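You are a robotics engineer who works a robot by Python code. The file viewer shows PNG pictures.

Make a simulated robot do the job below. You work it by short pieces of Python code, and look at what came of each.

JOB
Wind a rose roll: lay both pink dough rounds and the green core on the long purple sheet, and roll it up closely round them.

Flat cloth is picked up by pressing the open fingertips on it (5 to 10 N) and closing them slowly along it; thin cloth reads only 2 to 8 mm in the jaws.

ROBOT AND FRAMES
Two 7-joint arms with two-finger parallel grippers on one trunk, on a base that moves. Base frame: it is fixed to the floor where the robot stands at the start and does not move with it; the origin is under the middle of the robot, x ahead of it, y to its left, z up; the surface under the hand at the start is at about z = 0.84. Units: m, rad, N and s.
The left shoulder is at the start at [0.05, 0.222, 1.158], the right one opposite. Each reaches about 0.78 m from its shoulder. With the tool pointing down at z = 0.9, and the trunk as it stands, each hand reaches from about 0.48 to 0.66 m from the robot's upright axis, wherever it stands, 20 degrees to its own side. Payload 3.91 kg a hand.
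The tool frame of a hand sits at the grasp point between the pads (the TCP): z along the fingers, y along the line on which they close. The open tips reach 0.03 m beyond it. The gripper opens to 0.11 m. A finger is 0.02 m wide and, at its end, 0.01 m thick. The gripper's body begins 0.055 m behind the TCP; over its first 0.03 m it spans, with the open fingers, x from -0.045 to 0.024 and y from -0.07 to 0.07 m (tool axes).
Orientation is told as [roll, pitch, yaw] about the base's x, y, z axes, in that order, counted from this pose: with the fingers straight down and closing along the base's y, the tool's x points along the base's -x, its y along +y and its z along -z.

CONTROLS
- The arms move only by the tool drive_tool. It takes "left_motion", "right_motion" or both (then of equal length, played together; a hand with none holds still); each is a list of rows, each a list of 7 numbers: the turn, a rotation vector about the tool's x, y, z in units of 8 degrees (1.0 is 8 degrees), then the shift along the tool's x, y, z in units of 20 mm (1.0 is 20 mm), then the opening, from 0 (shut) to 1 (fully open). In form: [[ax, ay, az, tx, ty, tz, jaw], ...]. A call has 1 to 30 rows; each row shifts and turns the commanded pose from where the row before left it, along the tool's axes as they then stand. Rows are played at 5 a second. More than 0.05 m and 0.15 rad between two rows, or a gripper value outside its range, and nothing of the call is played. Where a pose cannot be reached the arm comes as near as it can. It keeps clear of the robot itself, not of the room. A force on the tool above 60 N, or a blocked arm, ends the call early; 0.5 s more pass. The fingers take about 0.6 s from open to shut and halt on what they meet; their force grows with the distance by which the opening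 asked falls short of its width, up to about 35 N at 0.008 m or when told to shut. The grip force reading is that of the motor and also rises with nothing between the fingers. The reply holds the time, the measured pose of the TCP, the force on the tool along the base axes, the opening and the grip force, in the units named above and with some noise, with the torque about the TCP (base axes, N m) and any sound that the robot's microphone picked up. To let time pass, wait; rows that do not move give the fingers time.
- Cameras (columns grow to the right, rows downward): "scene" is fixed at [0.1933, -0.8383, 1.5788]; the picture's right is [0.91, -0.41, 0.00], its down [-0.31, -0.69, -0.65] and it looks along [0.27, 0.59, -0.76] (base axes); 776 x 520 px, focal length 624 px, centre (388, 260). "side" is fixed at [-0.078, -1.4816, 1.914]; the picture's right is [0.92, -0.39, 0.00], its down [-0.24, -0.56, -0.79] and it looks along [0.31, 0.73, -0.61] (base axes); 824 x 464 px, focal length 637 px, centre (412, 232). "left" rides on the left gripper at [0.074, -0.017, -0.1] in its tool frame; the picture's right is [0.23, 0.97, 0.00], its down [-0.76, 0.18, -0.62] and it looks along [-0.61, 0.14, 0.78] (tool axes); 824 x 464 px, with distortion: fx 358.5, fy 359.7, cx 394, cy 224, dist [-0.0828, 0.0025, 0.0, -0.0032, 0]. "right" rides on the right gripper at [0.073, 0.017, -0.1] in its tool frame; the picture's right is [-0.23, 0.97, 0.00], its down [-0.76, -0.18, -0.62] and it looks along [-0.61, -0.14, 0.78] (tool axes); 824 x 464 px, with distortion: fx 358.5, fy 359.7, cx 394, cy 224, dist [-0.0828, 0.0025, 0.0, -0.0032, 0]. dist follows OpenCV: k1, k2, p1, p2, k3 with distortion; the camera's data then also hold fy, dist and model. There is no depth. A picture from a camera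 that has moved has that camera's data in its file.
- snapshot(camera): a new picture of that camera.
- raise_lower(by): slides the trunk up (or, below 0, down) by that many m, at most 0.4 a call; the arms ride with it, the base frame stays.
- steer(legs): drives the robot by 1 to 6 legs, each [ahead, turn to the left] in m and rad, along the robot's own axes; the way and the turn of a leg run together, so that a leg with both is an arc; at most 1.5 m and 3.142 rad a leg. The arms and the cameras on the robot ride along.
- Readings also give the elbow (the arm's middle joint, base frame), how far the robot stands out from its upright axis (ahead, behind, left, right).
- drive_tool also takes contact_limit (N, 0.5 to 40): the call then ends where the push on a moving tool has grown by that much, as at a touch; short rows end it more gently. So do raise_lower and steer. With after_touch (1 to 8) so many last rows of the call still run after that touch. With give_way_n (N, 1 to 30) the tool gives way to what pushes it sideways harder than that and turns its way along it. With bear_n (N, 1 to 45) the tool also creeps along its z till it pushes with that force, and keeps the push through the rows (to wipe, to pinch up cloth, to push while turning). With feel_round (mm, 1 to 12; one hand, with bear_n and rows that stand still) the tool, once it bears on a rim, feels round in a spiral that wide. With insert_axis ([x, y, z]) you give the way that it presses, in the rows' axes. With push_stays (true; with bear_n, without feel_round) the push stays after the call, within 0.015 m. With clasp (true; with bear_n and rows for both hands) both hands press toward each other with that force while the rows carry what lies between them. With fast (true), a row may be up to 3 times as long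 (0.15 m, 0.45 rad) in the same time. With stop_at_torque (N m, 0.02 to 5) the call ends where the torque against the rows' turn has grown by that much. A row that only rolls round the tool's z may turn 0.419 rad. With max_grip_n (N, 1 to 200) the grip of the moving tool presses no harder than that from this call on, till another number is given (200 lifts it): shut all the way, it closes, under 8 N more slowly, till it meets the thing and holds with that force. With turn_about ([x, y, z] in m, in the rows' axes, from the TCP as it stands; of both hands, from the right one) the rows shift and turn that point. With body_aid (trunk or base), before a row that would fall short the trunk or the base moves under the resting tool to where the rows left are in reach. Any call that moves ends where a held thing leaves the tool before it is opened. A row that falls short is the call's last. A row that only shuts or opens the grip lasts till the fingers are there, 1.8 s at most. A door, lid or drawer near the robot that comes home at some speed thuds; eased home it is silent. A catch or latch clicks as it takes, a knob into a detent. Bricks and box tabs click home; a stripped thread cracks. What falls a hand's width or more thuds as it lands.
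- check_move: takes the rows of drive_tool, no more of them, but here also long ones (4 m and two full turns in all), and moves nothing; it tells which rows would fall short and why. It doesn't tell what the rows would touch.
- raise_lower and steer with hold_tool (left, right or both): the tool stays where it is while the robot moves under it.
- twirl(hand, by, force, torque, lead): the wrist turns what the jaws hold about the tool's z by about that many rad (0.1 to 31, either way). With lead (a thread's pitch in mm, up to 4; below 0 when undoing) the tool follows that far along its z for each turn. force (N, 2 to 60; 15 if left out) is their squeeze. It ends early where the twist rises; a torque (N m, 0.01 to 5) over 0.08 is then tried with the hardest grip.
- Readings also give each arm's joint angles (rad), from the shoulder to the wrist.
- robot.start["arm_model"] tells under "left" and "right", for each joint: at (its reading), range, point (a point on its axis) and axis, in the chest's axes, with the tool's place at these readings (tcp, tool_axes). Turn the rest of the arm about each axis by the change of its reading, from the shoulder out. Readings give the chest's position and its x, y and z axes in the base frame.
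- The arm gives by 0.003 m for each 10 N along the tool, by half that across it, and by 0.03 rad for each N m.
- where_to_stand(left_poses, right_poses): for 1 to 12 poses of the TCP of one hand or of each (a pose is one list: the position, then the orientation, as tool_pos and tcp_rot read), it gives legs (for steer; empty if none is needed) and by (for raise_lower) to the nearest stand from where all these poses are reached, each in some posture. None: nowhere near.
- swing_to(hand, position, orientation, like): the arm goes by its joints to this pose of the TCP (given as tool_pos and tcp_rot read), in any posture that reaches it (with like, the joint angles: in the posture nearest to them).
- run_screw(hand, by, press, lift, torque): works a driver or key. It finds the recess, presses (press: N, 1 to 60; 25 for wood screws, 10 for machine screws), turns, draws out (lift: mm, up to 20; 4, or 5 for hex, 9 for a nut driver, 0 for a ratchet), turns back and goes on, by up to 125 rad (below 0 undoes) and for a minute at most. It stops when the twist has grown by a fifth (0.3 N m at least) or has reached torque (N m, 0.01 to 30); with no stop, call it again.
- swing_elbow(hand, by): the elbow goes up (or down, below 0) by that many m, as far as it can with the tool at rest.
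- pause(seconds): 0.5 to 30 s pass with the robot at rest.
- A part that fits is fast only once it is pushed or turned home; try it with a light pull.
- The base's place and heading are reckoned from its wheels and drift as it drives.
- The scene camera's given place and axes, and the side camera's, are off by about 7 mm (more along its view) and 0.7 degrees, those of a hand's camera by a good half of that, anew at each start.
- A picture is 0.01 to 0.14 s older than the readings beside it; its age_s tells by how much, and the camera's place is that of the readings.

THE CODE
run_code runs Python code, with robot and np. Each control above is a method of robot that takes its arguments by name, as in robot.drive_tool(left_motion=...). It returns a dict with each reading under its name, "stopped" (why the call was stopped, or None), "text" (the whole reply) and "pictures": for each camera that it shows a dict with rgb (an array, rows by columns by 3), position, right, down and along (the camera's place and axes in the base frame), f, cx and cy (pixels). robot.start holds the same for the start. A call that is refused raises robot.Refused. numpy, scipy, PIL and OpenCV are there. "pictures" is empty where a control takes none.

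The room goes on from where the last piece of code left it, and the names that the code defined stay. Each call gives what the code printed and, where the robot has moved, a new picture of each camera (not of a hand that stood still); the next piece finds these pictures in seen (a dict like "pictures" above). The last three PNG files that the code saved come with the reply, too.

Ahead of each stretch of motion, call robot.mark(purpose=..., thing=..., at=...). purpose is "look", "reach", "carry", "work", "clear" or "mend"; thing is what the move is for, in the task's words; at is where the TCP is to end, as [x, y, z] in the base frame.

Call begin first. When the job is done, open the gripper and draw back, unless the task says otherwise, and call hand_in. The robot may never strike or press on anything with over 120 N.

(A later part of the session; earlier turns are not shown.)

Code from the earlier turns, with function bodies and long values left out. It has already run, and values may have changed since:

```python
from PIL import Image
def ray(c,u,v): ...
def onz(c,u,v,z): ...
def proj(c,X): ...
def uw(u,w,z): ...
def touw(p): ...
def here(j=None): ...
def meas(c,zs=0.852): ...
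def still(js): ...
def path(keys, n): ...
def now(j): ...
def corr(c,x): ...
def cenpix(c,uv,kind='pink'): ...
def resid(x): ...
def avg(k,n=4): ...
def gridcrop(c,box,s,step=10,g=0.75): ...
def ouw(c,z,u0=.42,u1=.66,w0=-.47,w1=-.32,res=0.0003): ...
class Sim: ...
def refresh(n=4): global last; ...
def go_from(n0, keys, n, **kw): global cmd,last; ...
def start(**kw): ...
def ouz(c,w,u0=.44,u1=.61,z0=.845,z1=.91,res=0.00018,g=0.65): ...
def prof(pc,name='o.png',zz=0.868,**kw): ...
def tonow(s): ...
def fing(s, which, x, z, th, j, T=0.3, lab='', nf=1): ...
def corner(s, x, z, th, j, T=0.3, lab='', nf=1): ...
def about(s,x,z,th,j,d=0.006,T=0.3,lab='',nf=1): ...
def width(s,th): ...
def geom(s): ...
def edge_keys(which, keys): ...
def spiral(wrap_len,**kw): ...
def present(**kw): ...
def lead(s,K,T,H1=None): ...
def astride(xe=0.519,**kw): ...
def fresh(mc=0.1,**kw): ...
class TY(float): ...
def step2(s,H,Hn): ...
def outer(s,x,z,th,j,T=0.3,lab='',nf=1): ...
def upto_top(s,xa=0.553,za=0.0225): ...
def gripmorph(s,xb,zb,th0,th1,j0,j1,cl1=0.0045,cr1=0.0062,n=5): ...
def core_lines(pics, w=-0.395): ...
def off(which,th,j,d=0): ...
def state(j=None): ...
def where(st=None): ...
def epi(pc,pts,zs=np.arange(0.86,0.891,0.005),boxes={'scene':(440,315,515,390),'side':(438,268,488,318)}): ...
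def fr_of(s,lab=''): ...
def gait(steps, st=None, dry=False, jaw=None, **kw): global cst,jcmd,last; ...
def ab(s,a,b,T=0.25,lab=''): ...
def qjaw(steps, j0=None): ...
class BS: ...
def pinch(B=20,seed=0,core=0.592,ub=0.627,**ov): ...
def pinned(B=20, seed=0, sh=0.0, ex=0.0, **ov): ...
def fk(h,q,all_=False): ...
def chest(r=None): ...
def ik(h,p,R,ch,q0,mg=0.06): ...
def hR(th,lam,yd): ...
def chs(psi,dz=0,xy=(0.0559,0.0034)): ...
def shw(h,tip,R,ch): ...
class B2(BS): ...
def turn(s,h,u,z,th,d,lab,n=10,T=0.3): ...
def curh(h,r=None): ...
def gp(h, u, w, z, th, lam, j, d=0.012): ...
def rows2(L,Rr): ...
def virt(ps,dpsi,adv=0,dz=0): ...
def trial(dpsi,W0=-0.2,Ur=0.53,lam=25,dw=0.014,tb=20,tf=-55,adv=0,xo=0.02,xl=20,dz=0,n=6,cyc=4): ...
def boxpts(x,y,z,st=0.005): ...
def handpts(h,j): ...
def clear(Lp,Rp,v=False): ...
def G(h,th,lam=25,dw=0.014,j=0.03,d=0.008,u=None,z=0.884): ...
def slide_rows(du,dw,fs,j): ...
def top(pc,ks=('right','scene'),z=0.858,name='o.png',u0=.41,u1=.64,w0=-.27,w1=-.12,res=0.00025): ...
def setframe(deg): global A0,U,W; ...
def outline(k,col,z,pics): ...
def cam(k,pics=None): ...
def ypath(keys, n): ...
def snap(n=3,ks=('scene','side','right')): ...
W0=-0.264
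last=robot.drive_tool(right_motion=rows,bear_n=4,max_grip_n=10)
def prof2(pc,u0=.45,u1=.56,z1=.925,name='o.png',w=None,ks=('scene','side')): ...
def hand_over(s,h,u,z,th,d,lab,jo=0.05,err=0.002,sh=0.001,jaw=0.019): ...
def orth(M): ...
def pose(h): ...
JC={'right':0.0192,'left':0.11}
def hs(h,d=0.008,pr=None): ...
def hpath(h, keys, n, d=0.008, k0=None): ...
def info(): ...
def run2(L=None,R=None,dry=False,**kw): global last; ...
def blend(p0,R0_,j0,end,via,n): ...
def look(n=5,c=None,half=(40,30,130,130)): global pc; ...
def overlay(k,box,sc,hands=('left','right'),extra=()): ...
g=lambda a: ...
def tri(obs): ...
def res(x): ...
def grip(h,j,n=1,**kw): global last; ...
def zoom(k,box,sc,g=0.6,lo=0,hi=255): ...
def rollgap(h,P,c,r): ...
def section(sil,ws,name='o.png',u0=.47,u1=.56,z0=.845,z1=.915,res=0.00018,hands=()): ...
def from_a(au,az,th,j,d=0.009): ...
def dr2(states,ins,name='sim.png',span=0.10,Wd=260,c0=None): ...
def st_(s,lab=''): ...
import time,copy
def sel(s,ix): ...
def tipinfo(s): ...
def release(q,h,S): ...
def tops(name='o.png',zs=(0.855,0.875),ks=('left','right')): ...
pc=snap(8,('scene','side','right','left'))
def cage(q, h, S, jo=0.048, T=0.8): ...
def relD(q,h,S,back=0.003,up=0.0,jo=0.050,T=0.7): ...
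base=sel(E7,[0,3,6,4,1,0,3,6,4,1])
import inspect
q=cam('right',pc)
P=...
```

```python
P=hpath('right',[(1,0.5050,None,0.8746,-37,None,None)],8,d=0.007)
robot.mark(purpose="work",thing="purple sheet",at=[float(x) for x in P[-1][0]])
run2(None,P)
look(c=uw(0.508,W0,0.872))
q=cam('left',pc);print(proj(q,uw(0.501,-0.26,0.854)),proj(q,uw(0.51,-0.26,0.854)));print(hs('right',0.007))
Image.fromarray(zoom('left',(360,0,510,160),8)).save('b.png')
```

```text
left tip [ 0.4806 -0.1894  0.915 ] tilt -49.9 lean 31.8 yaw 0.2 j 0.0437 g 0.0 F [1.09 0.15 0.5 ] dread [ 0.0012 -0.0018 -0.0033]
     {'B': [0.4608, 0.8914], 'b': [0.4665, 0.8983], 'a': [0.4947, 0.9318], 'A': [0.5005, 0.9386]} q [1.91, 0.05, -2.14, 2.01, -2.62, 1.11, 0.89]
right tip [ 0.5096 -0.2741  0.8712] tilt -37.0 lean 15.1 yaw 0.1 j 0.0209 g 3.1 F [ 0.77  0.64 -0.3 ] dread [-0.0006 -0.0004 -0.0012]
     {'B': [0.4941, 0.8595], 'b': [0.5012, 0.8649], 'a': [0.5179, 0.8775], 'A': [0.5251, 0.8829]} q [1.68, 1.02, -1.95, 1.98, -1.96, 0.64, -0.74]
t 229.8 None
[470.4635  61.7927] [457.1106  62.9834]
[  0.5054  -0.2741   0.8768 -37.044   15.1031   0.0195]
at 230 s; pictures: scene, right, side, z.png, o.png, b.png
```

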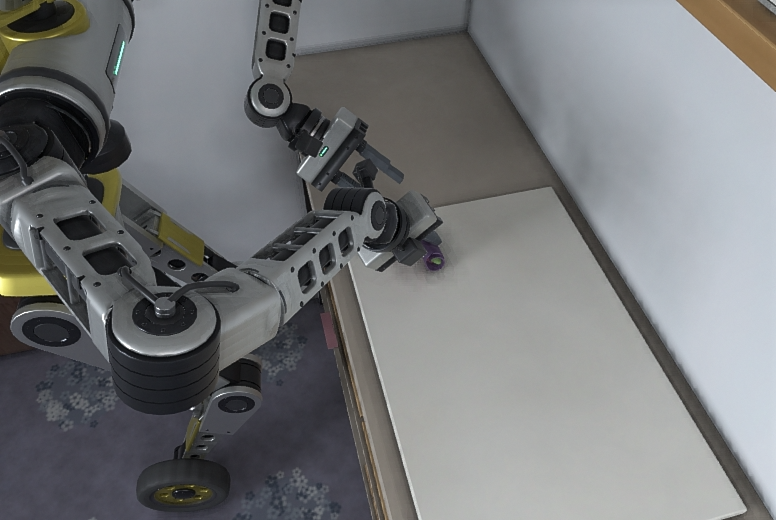

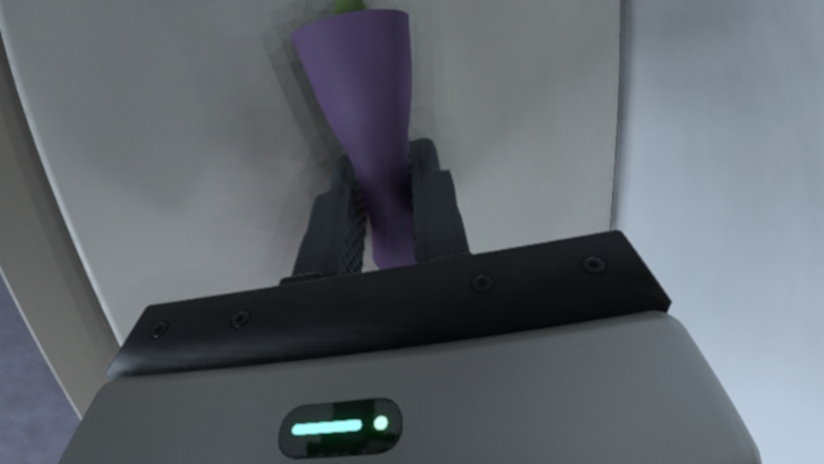

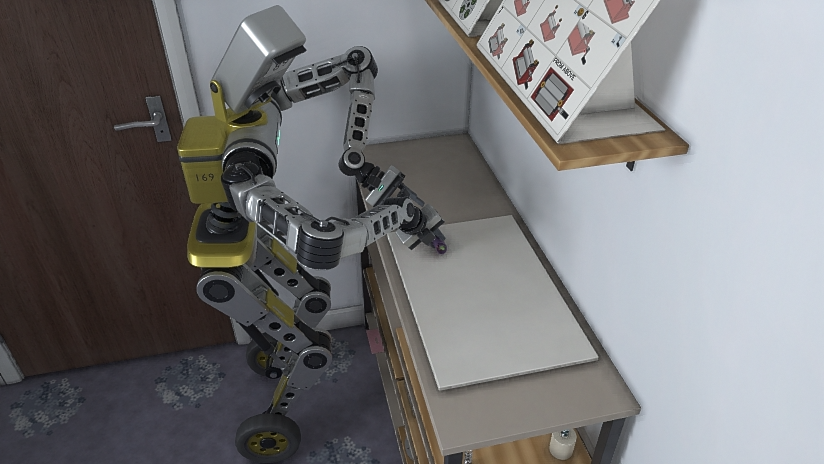

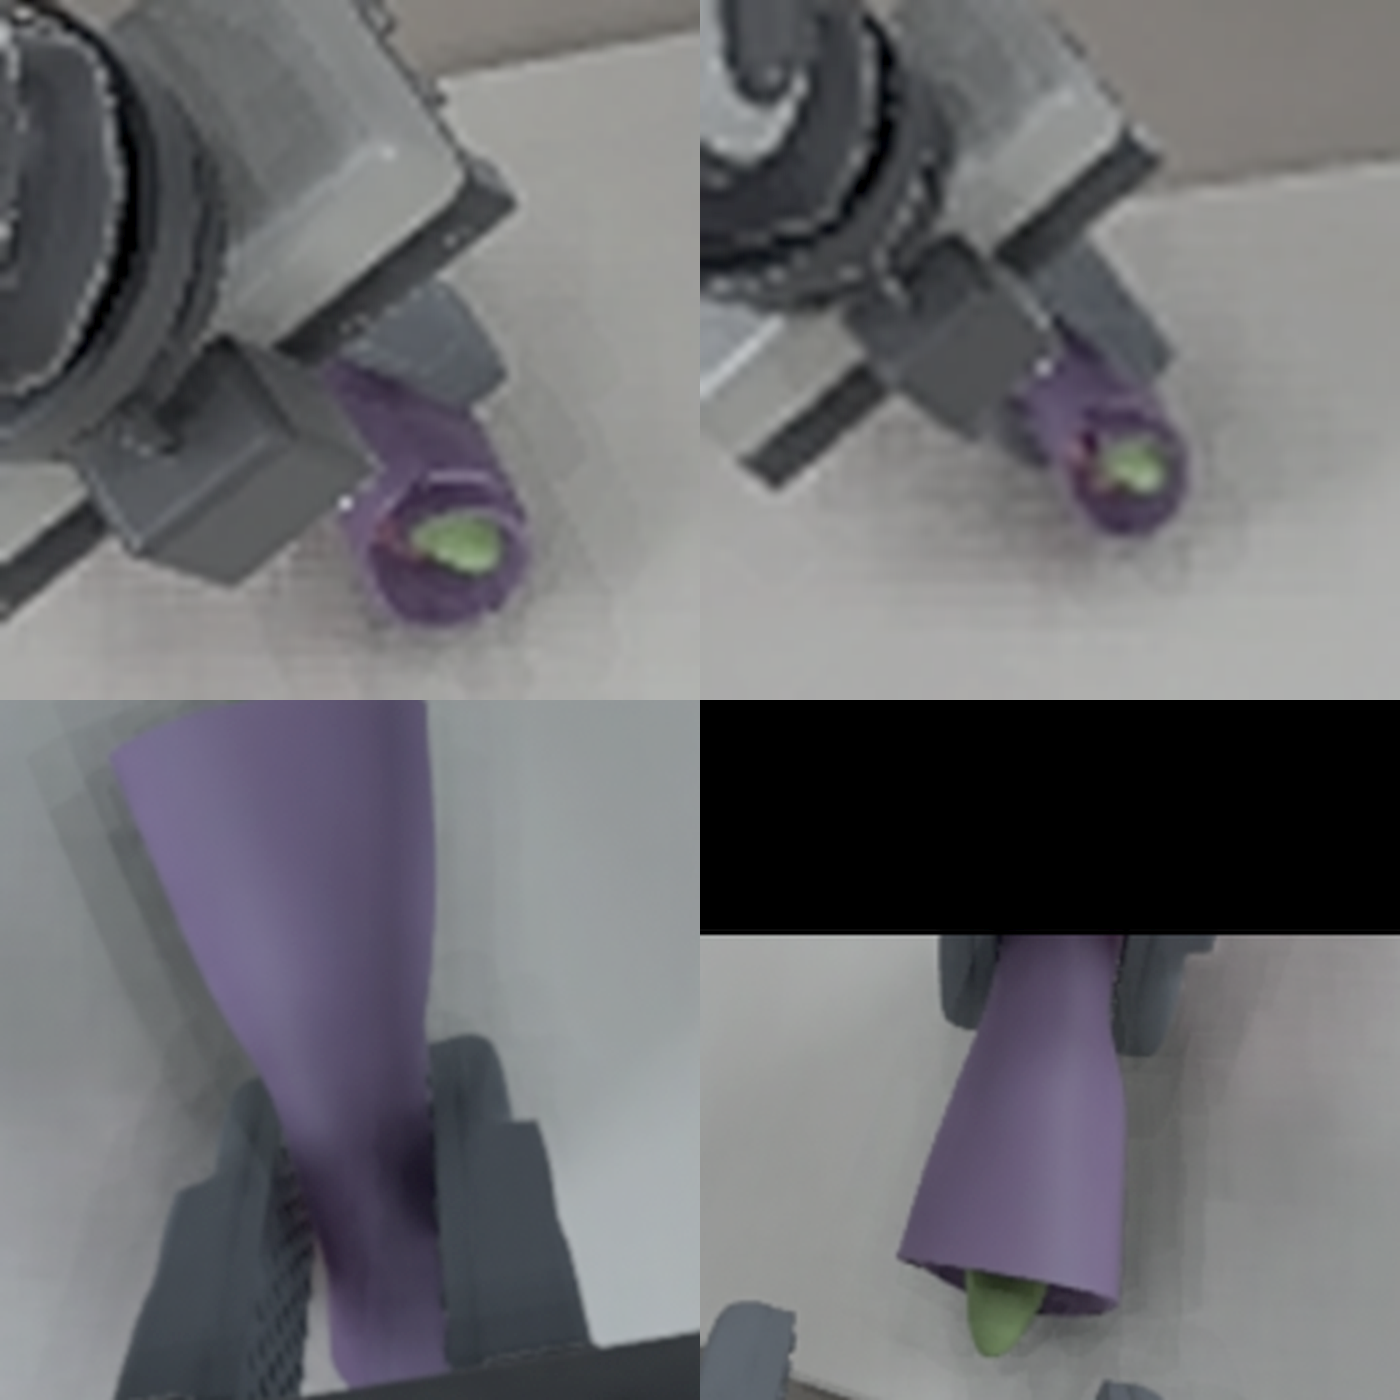

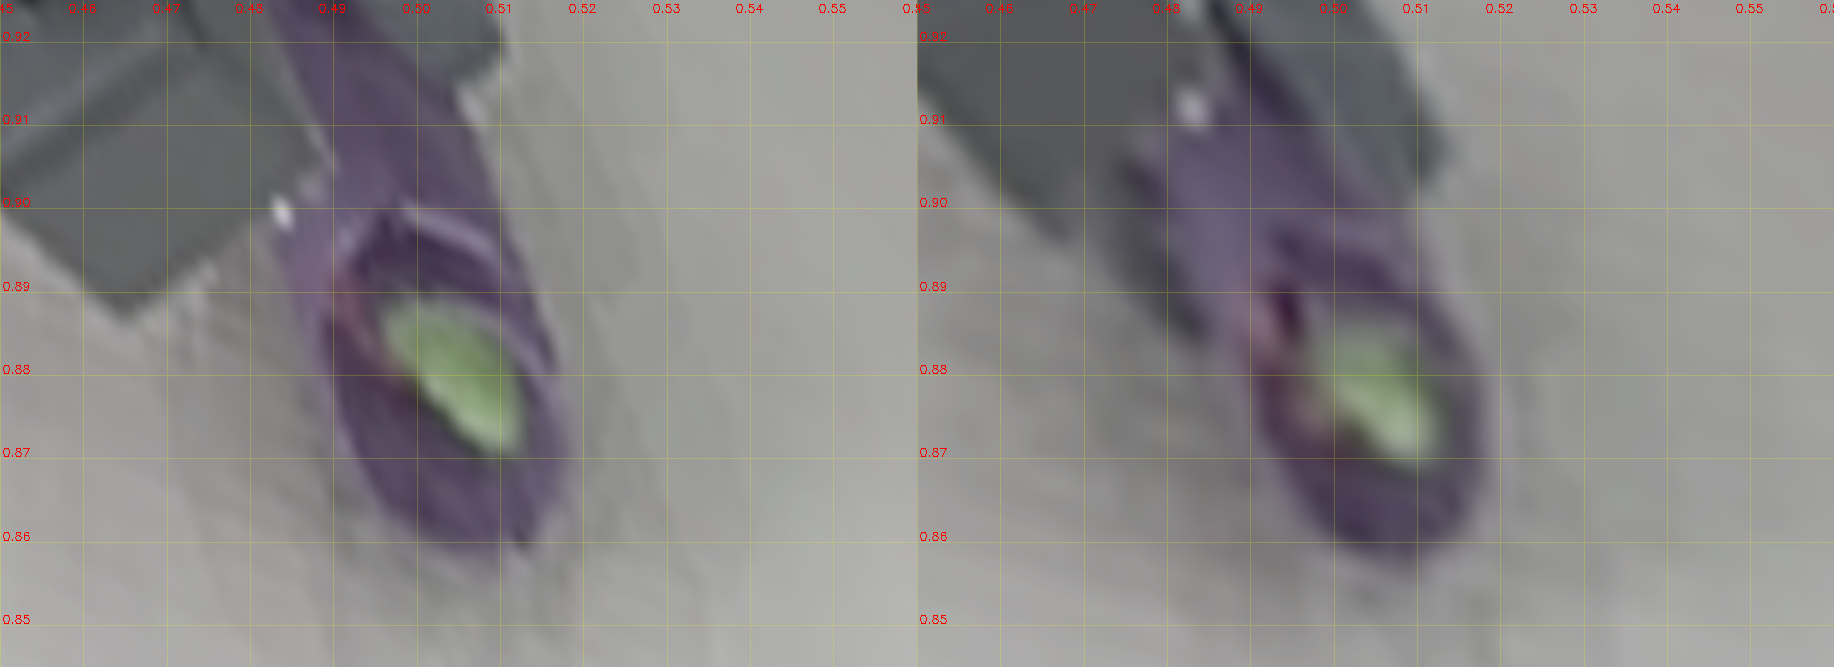

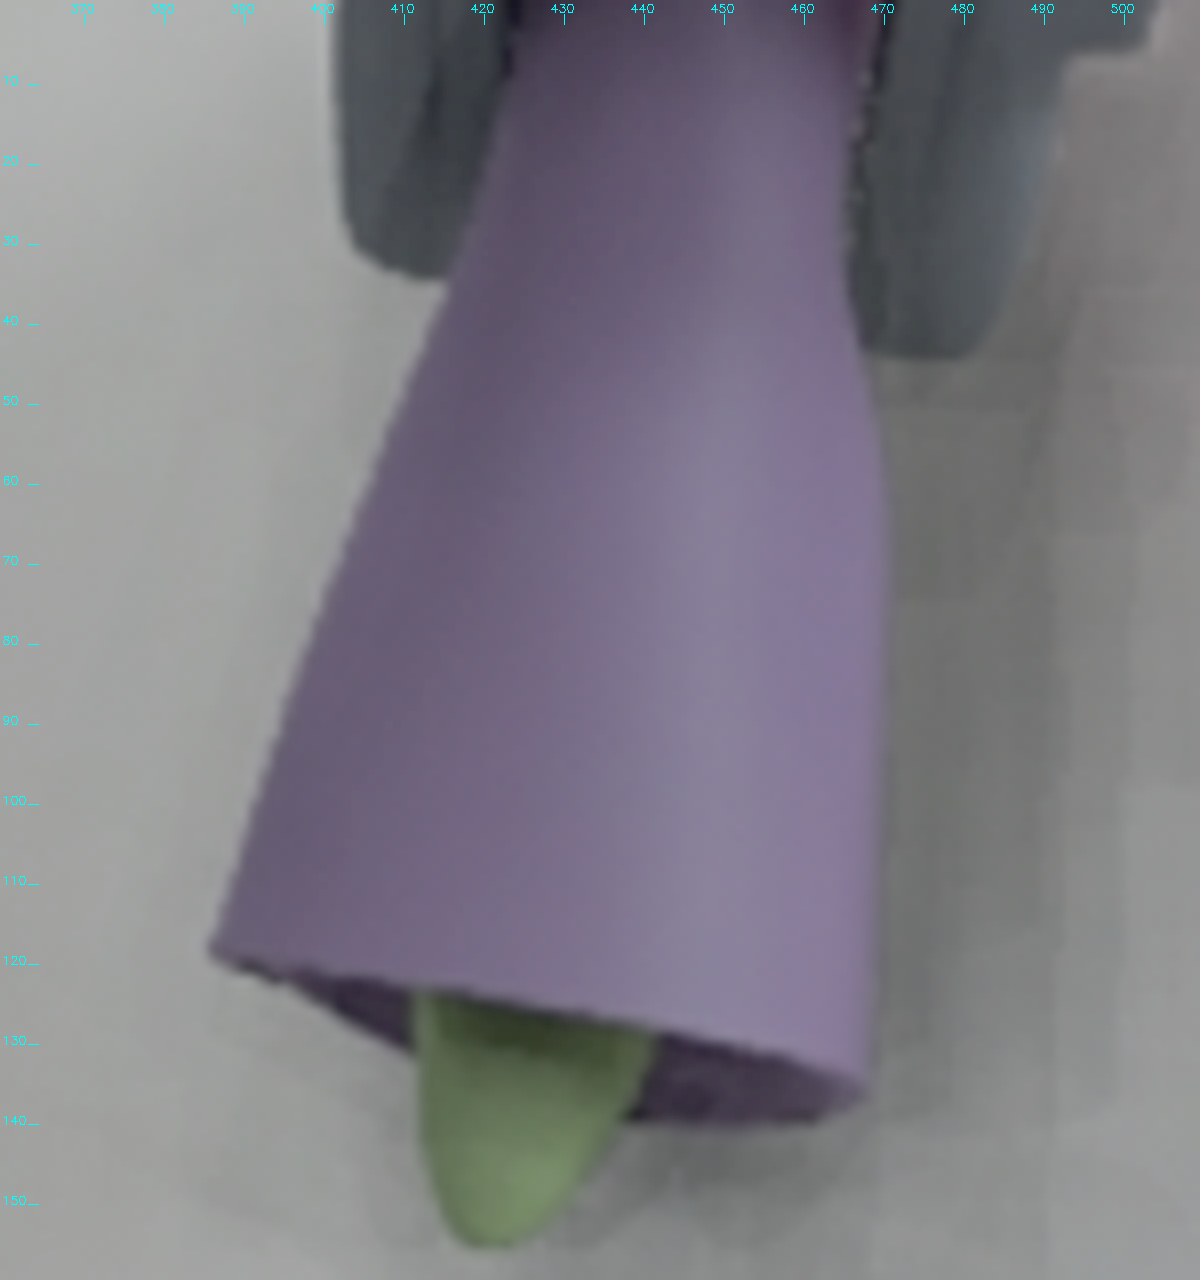

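```python
for n in ['s', 'base', 'b2G', 'b24', 'b25', 'b2S', 'E', 'E5', 'E6', 'E6a', 'E7']:
    s_=globals()[n];print(n,s_.B,s_.hs.round(4).tolist(),'j',s_.j2[0].round(4)[:4],'tip',tipinfo(s_).round(3),'w',s_.wind().round(0))
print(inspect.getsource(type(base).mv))
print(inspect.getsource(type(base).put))
import time;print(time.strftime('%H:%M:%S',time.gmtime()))
```

```text
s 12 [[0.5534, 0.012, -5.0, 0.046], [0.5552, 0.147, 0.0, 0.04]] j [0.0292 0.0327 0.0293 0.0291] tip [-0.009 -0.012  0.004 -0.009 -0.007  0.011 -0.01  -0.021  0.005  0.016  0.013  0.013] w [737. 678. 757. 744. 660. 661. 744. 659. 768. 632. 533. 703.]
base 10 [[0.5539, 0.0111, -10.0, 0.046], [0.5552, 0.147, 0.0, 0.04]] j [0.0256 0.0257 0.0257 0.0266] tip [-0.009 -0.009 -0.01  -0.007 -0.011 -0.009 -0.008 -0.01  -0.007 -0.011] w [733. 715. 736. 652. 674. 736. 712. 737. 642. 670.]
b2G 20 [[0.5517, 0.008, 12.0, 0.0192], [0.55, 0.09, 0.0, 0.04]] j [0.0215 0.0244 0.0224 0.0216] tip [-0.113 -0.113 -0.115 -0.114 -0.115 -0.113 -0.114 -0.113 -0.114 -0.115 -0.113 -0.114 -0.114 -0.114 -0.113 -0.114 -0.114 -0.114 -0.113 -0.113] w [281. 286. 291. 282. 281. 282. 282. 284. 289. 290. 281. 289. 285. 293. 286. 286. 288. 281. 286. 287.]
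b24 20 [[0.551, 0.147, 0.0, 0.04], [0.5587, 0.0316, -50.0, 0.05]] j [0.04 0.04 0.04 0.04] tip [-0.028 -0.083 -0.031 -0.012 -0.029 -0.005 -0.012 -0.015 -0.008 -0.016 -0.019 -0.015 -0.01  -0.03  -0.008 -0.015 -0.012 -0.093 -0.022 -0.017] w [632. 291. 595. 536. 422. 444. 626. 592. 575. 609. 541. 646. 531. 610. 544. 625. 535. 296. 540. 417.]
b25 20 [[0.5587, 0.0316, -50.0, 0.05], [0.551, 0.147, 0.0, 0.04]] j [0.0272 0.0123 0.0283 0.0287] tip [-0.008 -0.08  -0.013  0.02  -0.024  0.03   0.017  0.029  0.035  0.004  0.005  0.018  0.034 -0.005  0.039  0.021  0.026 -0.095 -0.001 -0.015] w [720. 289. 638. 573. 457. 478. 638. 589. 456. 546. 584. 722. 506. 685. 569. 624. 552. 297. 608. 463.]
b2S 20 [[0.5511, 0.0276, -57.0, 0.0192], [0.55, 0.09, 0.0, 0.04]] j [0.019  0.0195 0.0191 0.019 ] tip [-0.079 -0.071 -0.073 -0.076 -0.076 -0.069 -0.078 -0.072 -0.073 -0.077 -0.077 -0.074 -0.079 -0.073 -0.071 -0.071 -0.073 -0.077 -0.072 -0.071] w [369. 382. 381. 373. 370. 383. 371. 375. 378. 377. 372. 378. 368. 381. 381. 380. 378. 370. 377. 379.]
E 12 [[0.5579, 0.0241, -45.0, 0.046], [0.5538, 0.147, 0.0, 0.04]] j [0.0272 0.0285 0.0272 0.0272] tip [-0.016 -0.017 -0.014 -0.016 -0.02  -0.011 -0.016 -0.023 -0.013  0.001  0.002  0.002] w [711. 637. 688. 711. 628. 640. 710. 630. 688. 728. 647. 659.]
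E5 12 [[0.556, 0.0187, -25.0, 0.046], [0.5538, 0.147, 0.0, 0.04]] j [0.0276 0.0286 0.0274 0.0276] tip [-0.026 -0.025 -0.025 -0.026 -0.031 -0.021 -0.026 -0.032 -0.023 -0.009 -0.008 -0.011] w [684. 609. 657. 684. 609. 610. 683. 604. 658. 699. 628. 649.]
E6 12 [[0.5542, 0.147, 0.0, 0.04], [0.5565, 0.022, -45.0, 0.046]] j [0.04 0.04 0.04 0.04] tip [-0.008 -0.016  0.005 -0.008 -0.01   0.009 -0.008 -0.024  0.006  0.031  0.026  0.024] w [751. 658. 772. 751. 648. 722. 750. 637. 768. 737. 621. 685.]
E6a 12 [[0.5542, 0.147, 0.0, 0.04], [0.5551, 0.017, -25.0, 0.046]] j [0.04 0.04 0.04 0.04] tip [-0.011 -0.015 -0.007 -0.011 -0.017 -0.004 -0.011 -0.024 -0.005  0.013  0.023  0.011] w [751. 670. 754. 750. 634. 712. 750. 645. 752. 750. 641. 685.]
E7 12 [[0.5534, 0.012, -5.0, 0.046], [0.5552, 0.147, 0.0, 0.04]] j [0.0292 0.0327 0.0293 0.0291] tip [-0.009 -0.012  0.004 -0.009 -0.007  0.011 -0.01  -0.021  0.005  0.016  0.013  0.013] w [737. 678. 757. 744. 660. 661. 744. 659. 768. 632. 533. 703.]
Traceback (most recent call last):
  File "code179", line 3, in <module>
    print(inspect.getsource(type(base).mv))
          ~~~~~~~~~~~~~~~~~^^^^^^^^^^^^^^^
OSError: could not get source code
at 230 s; pictures: none, as the robot has not moved
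```

```python
import time;t0=time.time()
s0=sel(base,range(10));S=[st_(s0,'-10')]
H=s0.hs[0];pv=H[:2]+off('m',H[2],H[3],0.007)+[0,0.853];print(pv)
turn(s0,0,pv[0]-0.002,pv[1]+0.001,-22,0.007,'-22',T=0.2);S.append(st_(s0,'-22'));print(tipinfo(s0).round(3))
turn(s0,0,pv[0]-0.005,pv[1]+0.004,-37,0.007,'-37',T=0.25);S.append(st_(s0,'-37'));print(tipinfo(s0).round(3))
now37=sel(s0,range(10))
def relP(q,h,S,keys,fin=True,T=0.7,dt=0.06):
    # keys: (da_u, da_z, tilt, jaw, steps)
    H=q.hs[h];j=q.j2[h].mean();H[3]=j;a=H[:2]+off('a',H[2],j)+[0,0.853];v0=np.array([0,0,H[2],j]);q.jc[h]=j
    for k in keys:
        v1=np.array([p if x is None else x for p,x in zip(v0,k[:4])],float)
        for f in np.linspace(0,1,k[4]+1)[1:]:
            v=v0+(v1-v0)*f;q.mv(h,'a',a[0]+v[0],a[1]+v[1],v[2],v[3],T=dt)
        v0=v1;S.append(st_(q,'k'));print('  key',k,q.wind().round(0),tipinfo(q).round(3),np.abs(q.F[2*h]).round(3))
    if fin:
        q.mv(h,'a',a[0]+v0[0]+0.012,a[1]+v0[1]+0.002,None,v0[3]+0.016,T=0.6)
        q.put(h,0.55,1.0,0,0.04);q.mv(h,'m',None,None,None,None,T=T);S.append(st_(q,'free'));print('  free',q.wind().round(0),tipinfo(q).round(3),np.abs(q.cv).round(2))
q=sel(now37,range(10));relP(q,0,S,[(0.002,-0.002,-28,0.034,6),(0.005,-0.003,-10,0.050,6)])
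dr2(S,[0,1,3,5,6,8]); print(time.time()-t0)
```

```text
[0.5527 0.871 ]
-22    749 729 752 669 688 752 728 753 659 685 j [0.0252 0.04  ] c 0.5518 0.8704
[-0.006 -0.005 -0.006 -0.004 -0.009 -0.008 -0.006 -0.008 -0.004 -0.01 ]
-37    771 751 774 690 710 773 746 775 680 706 j [0.0242 0.04  ] c 0.549 0.8736
[-0.001 -0.    -0.002 -0.    -0.005 -0.002  0.    -0.002  0.    -0.005]
  key (0.002, -0.002, -28, 0.034, 6) [720. 733. 736. 660. 680. 690. 728. 724. 636. 669.] [ 0.003  0.002  0.001 -0.    -0.004 -0.003  0.001 -0.     0.001 -0.005] [0.81  0.936 0.643 1.454 1.713 1.217 0.952 0.787 1.593 1.948]
  key (0.005, -0.003, -10, 0.05, 6) [715. 725. 730. 650. 670. 678. 718. 701. 627. 648.] [-0.    -0.001 -0.001 -0.001 -0.006 -0.004 -0.002 -0.005  0.003 -0.004] [0.503 0.362 0.366 0.33  0.845 0.394 0.549 0.154 0.    0.557]
  free [411. 128. 571. 572. 611. 605. 165. 419. 627. 603.] [-0.064 -0.122 -0.025 -0.017 -0.017 -0.017 -0.12  -0.062  0.004 -0.013] [0.17 0.11 0.05 0.01 0.   0.   0.17 0.17 0.   0.  ]
27.76939582824707
at 230 s; pictures: sim.png
```

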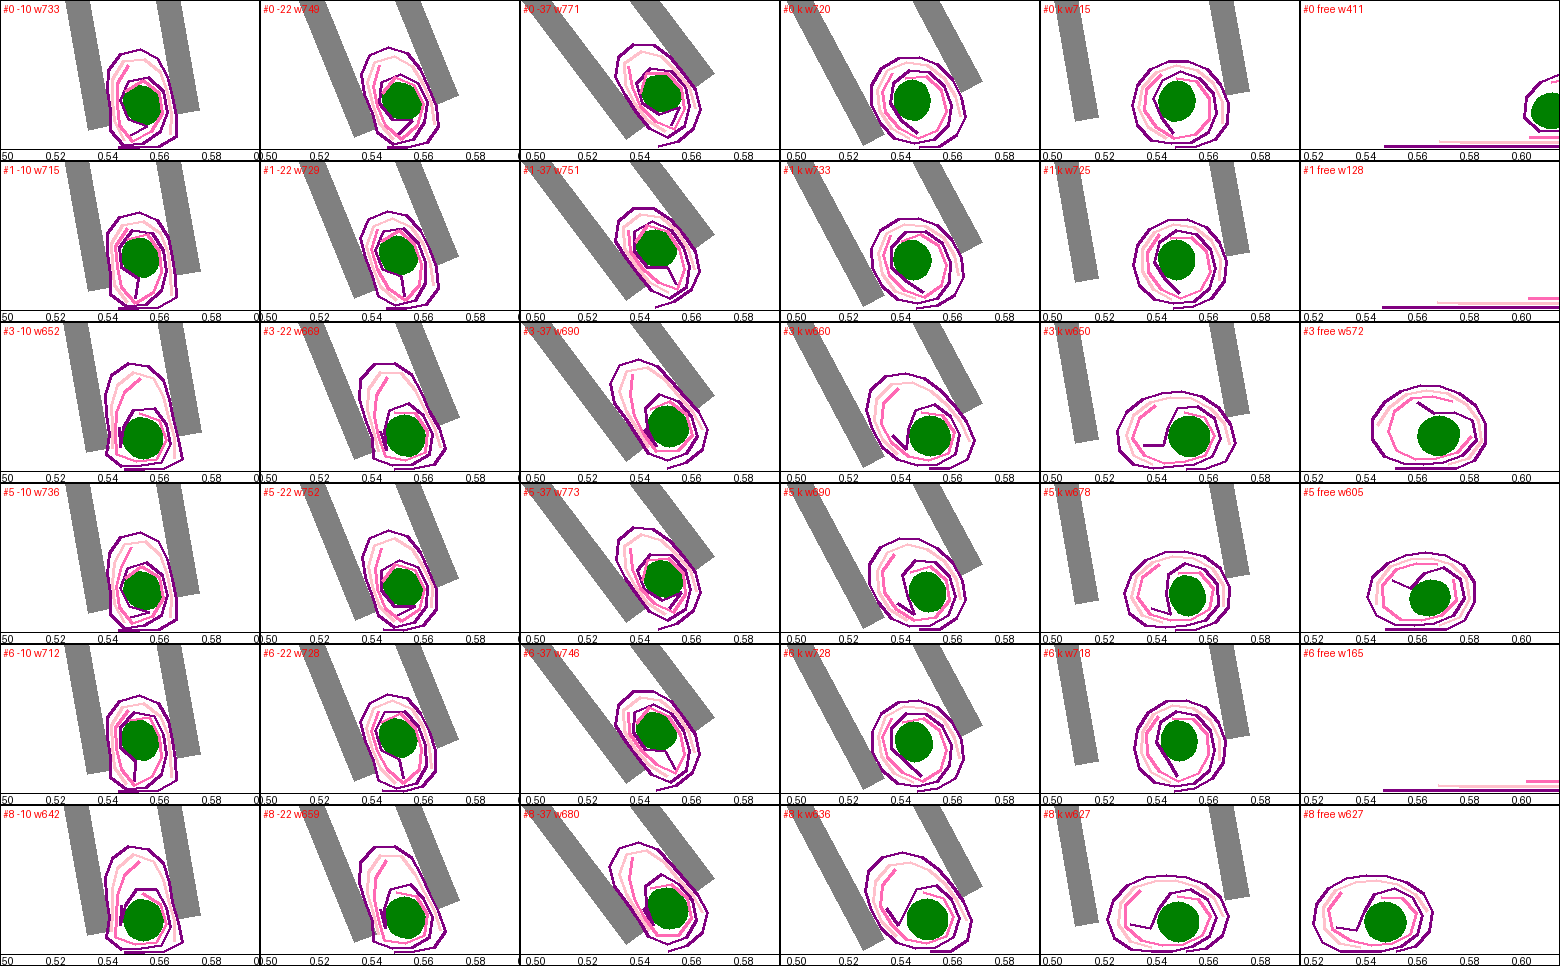

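```python
t0=time.time();S=[]
H=now37.hs[0];pv=H[:2]+off('m',H[2],H[3],0.007)+[0,0.853]
q=sel(now37,range(10));print('37 fixed a');relP(q,0,S,[(0.0,0.0,-28,0.034,6),(0.0,0.0,-10,0.052,6)])
n47=sel(now37,range(10));turn(n47,0,pv[0]-0.002,pv[1],-47,0.007,'-47',T=0.2);S.append(st_(n47,'-47'));print(tipinfo(n47).round(3))
q=sel(n47,range(10));relP(q,0,S,[(0.002,-0.001,-33,0.034,6),(0.004,-0.002,-12,0.052,6)])
dr2(S,[0,1,3,4,5,6,8]);print(time.time()-t0)
```

```text
37 fixed a
  key (0.0, 0.0, -28, 0.034, 6) [710. 708. 714. 647. 667. 680. 704. 680. 595. 649.] [ 0.003  0.001  0.002  0.    -0.004 -0.003  0.001 -0.003  0.005 -0.003] [0.815 1.928 0.871 1.167 1.635 1.122 1.732 1.05  0.933 1.346]
  key (0.0, 0.0, -10, 0.052, 6) [710. 702. 716. 631. 663. 684. 572. 679. 573. 644.] [ 0.004  0.001  0.004  0.003 -0.004 -0.002  0.009 -0.003  0.009 -0.002] [0.175 0.374 0.068 0.    0.657 0.32  0.    0.214 0.    0.419]
  free [527. 359. 485. 629. 592. 602. 574. 604.  86. 643.] [-0.028 -0.07  -0.045  0.004 -0.017 -0.017  0.01  -0.017 -0.122 -0.002] [0.03 0.45 0.06 0.   0.   0.   0.   0.   0.   0.  ]
-47    779 753 782 691 722 780 748 782 679 718 j [0.0241 0.04  ] c 0.5472 0.8739
[ 0.001  0.004  0.001  0.003 -0.002  0.002  0.004  0.002  0.004 -0.001]
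  key (0.002, -0.001, -33, 0.034, 6) [708. 706. 715. 630. 673. 682. 703. 681. 587. 651.] [ 0.004  0.003  0.004  0.003 -0.004 -0.001  0.003 -0.001  0.006 -0.002] [0.796 1.739 0.661 1.343 1.395 0.917 1.509 1.072 0.885 1.308]
  key (0.004, -0.002, -12, 0.052, 6) [706. 684. 714. 617. 663. 676. 589. 678. 553. 643.] [ 0.003 -0.     0.003  0.006 -0.005 -0.002  0.008 -0.002  0.01  -0.001] [0.024 0.527 0.    0.    0.888 0.169 0.    0.189 0.145 0.419]
  free [604. 558. 515. 617. 603. 600. 582. 603. 424. 644.] [-0.018 -0.012 -0.034  0.006 -0.017 -0.016  0.007 -0.016  0.005 -0.001] [0.01 0.   0.09 0.   0.   0.   0.   0.   0.01 0.  ]
39.18682503700256
at 230 s; pictures: sim.png
```

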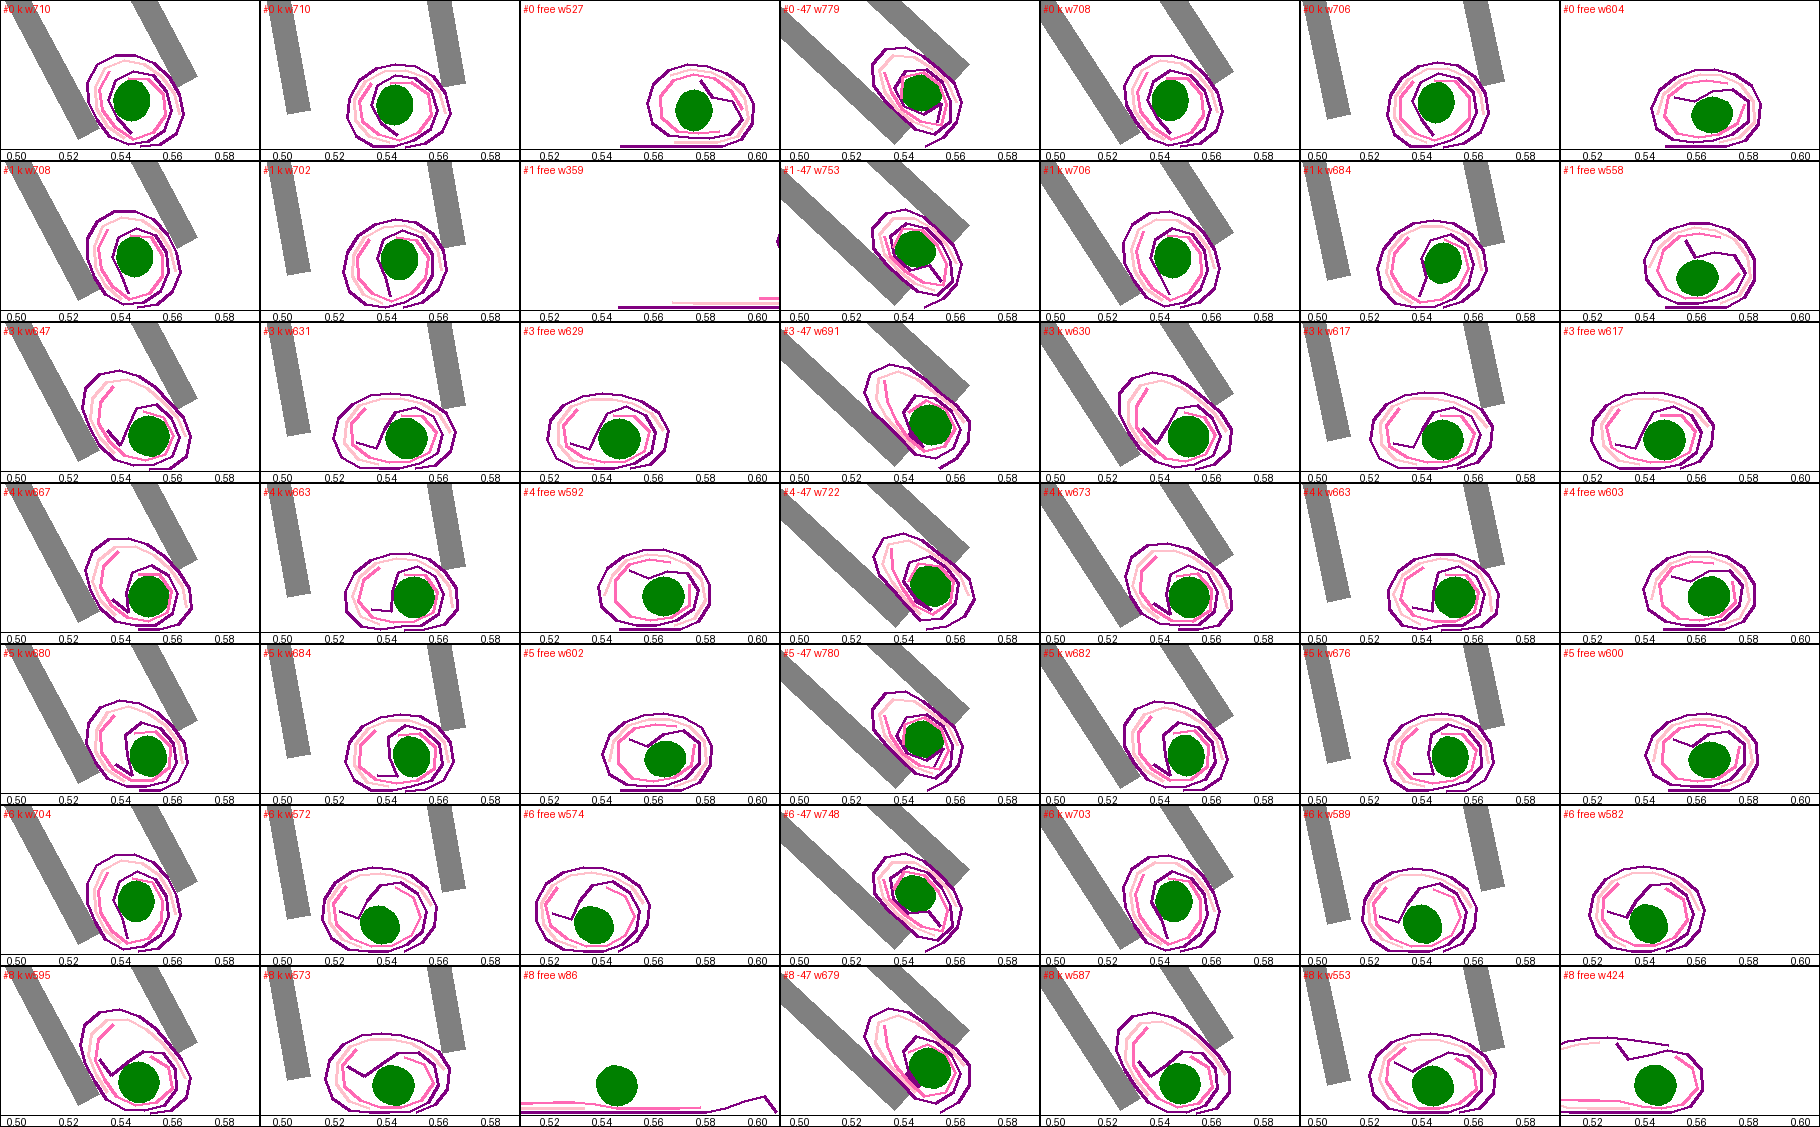

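```python
def apath(h,keys,d=0.007):
    # keys: (a_u, a_z, tilt, jaw, rows); the opening goes in steps of 3 mm or more
    k=hs(h,0);j=last[h+'_width'];a=k[[0,2]]+off('a',k[3],j);v0=np.array([a[0],a[1],k[3],j]);o=[];jc=JC[h]
    for K in keys:
        v1=np.array([p if x is None else x for p,x in zip(v0,K[:4])],float);n=K[4];ns=int(abs(v1[3]-v0[3])/0.00305)
        for i in range(1,n+1):
            v=v0+(v1-v0)*i/n
            if ns: 
                m=np.ceil(i/n*ns-1e-9)/ns;jc=v0[3]+(v1[3]-v0[3])*m
            u,z=from_a(v[0],v[1],v[2],v[3],d);o.append(gp(h,u,k[1],z,v[2],k[4],jc,d))
        v0=v1
    return o
P=apath('right',[(0.5195,0.8760,-18,0.040,12)]);print([round(p[2],4) for p in P]);run2(None,P,dry=True)
robot.mark(purpose="clear",thing="purple sheet",at=[float(x) for x in P[-1][0]])
run2(None,P)
look(c=uw(0.505,W0,0.872))
Image.fromarray(zoom('left',(360,0,520,160),8)).save('b.png')
```

```text
[np.float64(0.0241), np.float64(0.0241), np.float64(0.0273), np.float64(0.0273), np.float64(0.0304), np.float64(0.0304), np.float64(0.0336), np.float64(0.0336), np.float64(0.0368), np.float64(0.0368), np.float64(0.04), np.float64(0.04)]
closest 11 [(0.0324, 'L body', 'R camera'), (0.0388, 'L fingers', 'R camera')] end [(0.0324, 'L body', 'R camera'), (0.0388, 'L fingers', 'R camera')] lowest body/finger L [0.8971 0.8873] R [0.8903 0.8553]
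largest step [np.float64(1.6)] [np.float64(0.0004)]
every row is in reach
left tip [ 0.4804 -0.1894  0.9151] tilt -49.9 lean 31.8 yaw 0.2 j 0.0437 g 0.1 F [ 0.53 -0.68 -0.6 ] dread [ 0.0013 -0.0019 -0.0033]
     {'B': [0.4606, 0.8915], 'b': [0.4664, 0.8983], 'a': [0.4945, 0.9318], 'A': [0.5003, 0.9387]} q [1.92, 0.05, -2.13, 2.02, -2.61, 1.1, 0.88]
right tip [ 0.5011 -0.2741  0.8692] tilt -18.0 lean 15.1 yaw 0.3 j 0.0397 g 0.2 F [ 0.   0.  -0.4] dread [-0.0006  0.0003 -0.0012]
     {'B': [0.4736, 0.8603], 'b': [0.4822, 0.8631], 'a': [0.5199, 0.8754], 'A': [0.5285, 0.8781]} q [1.77, 0.88, -1.95, 1.78, -1.45, 0.92, -1.0]
t 232.7 None
at 233 s; pictures: scene, right, side, z.png, o.png, b.png
```

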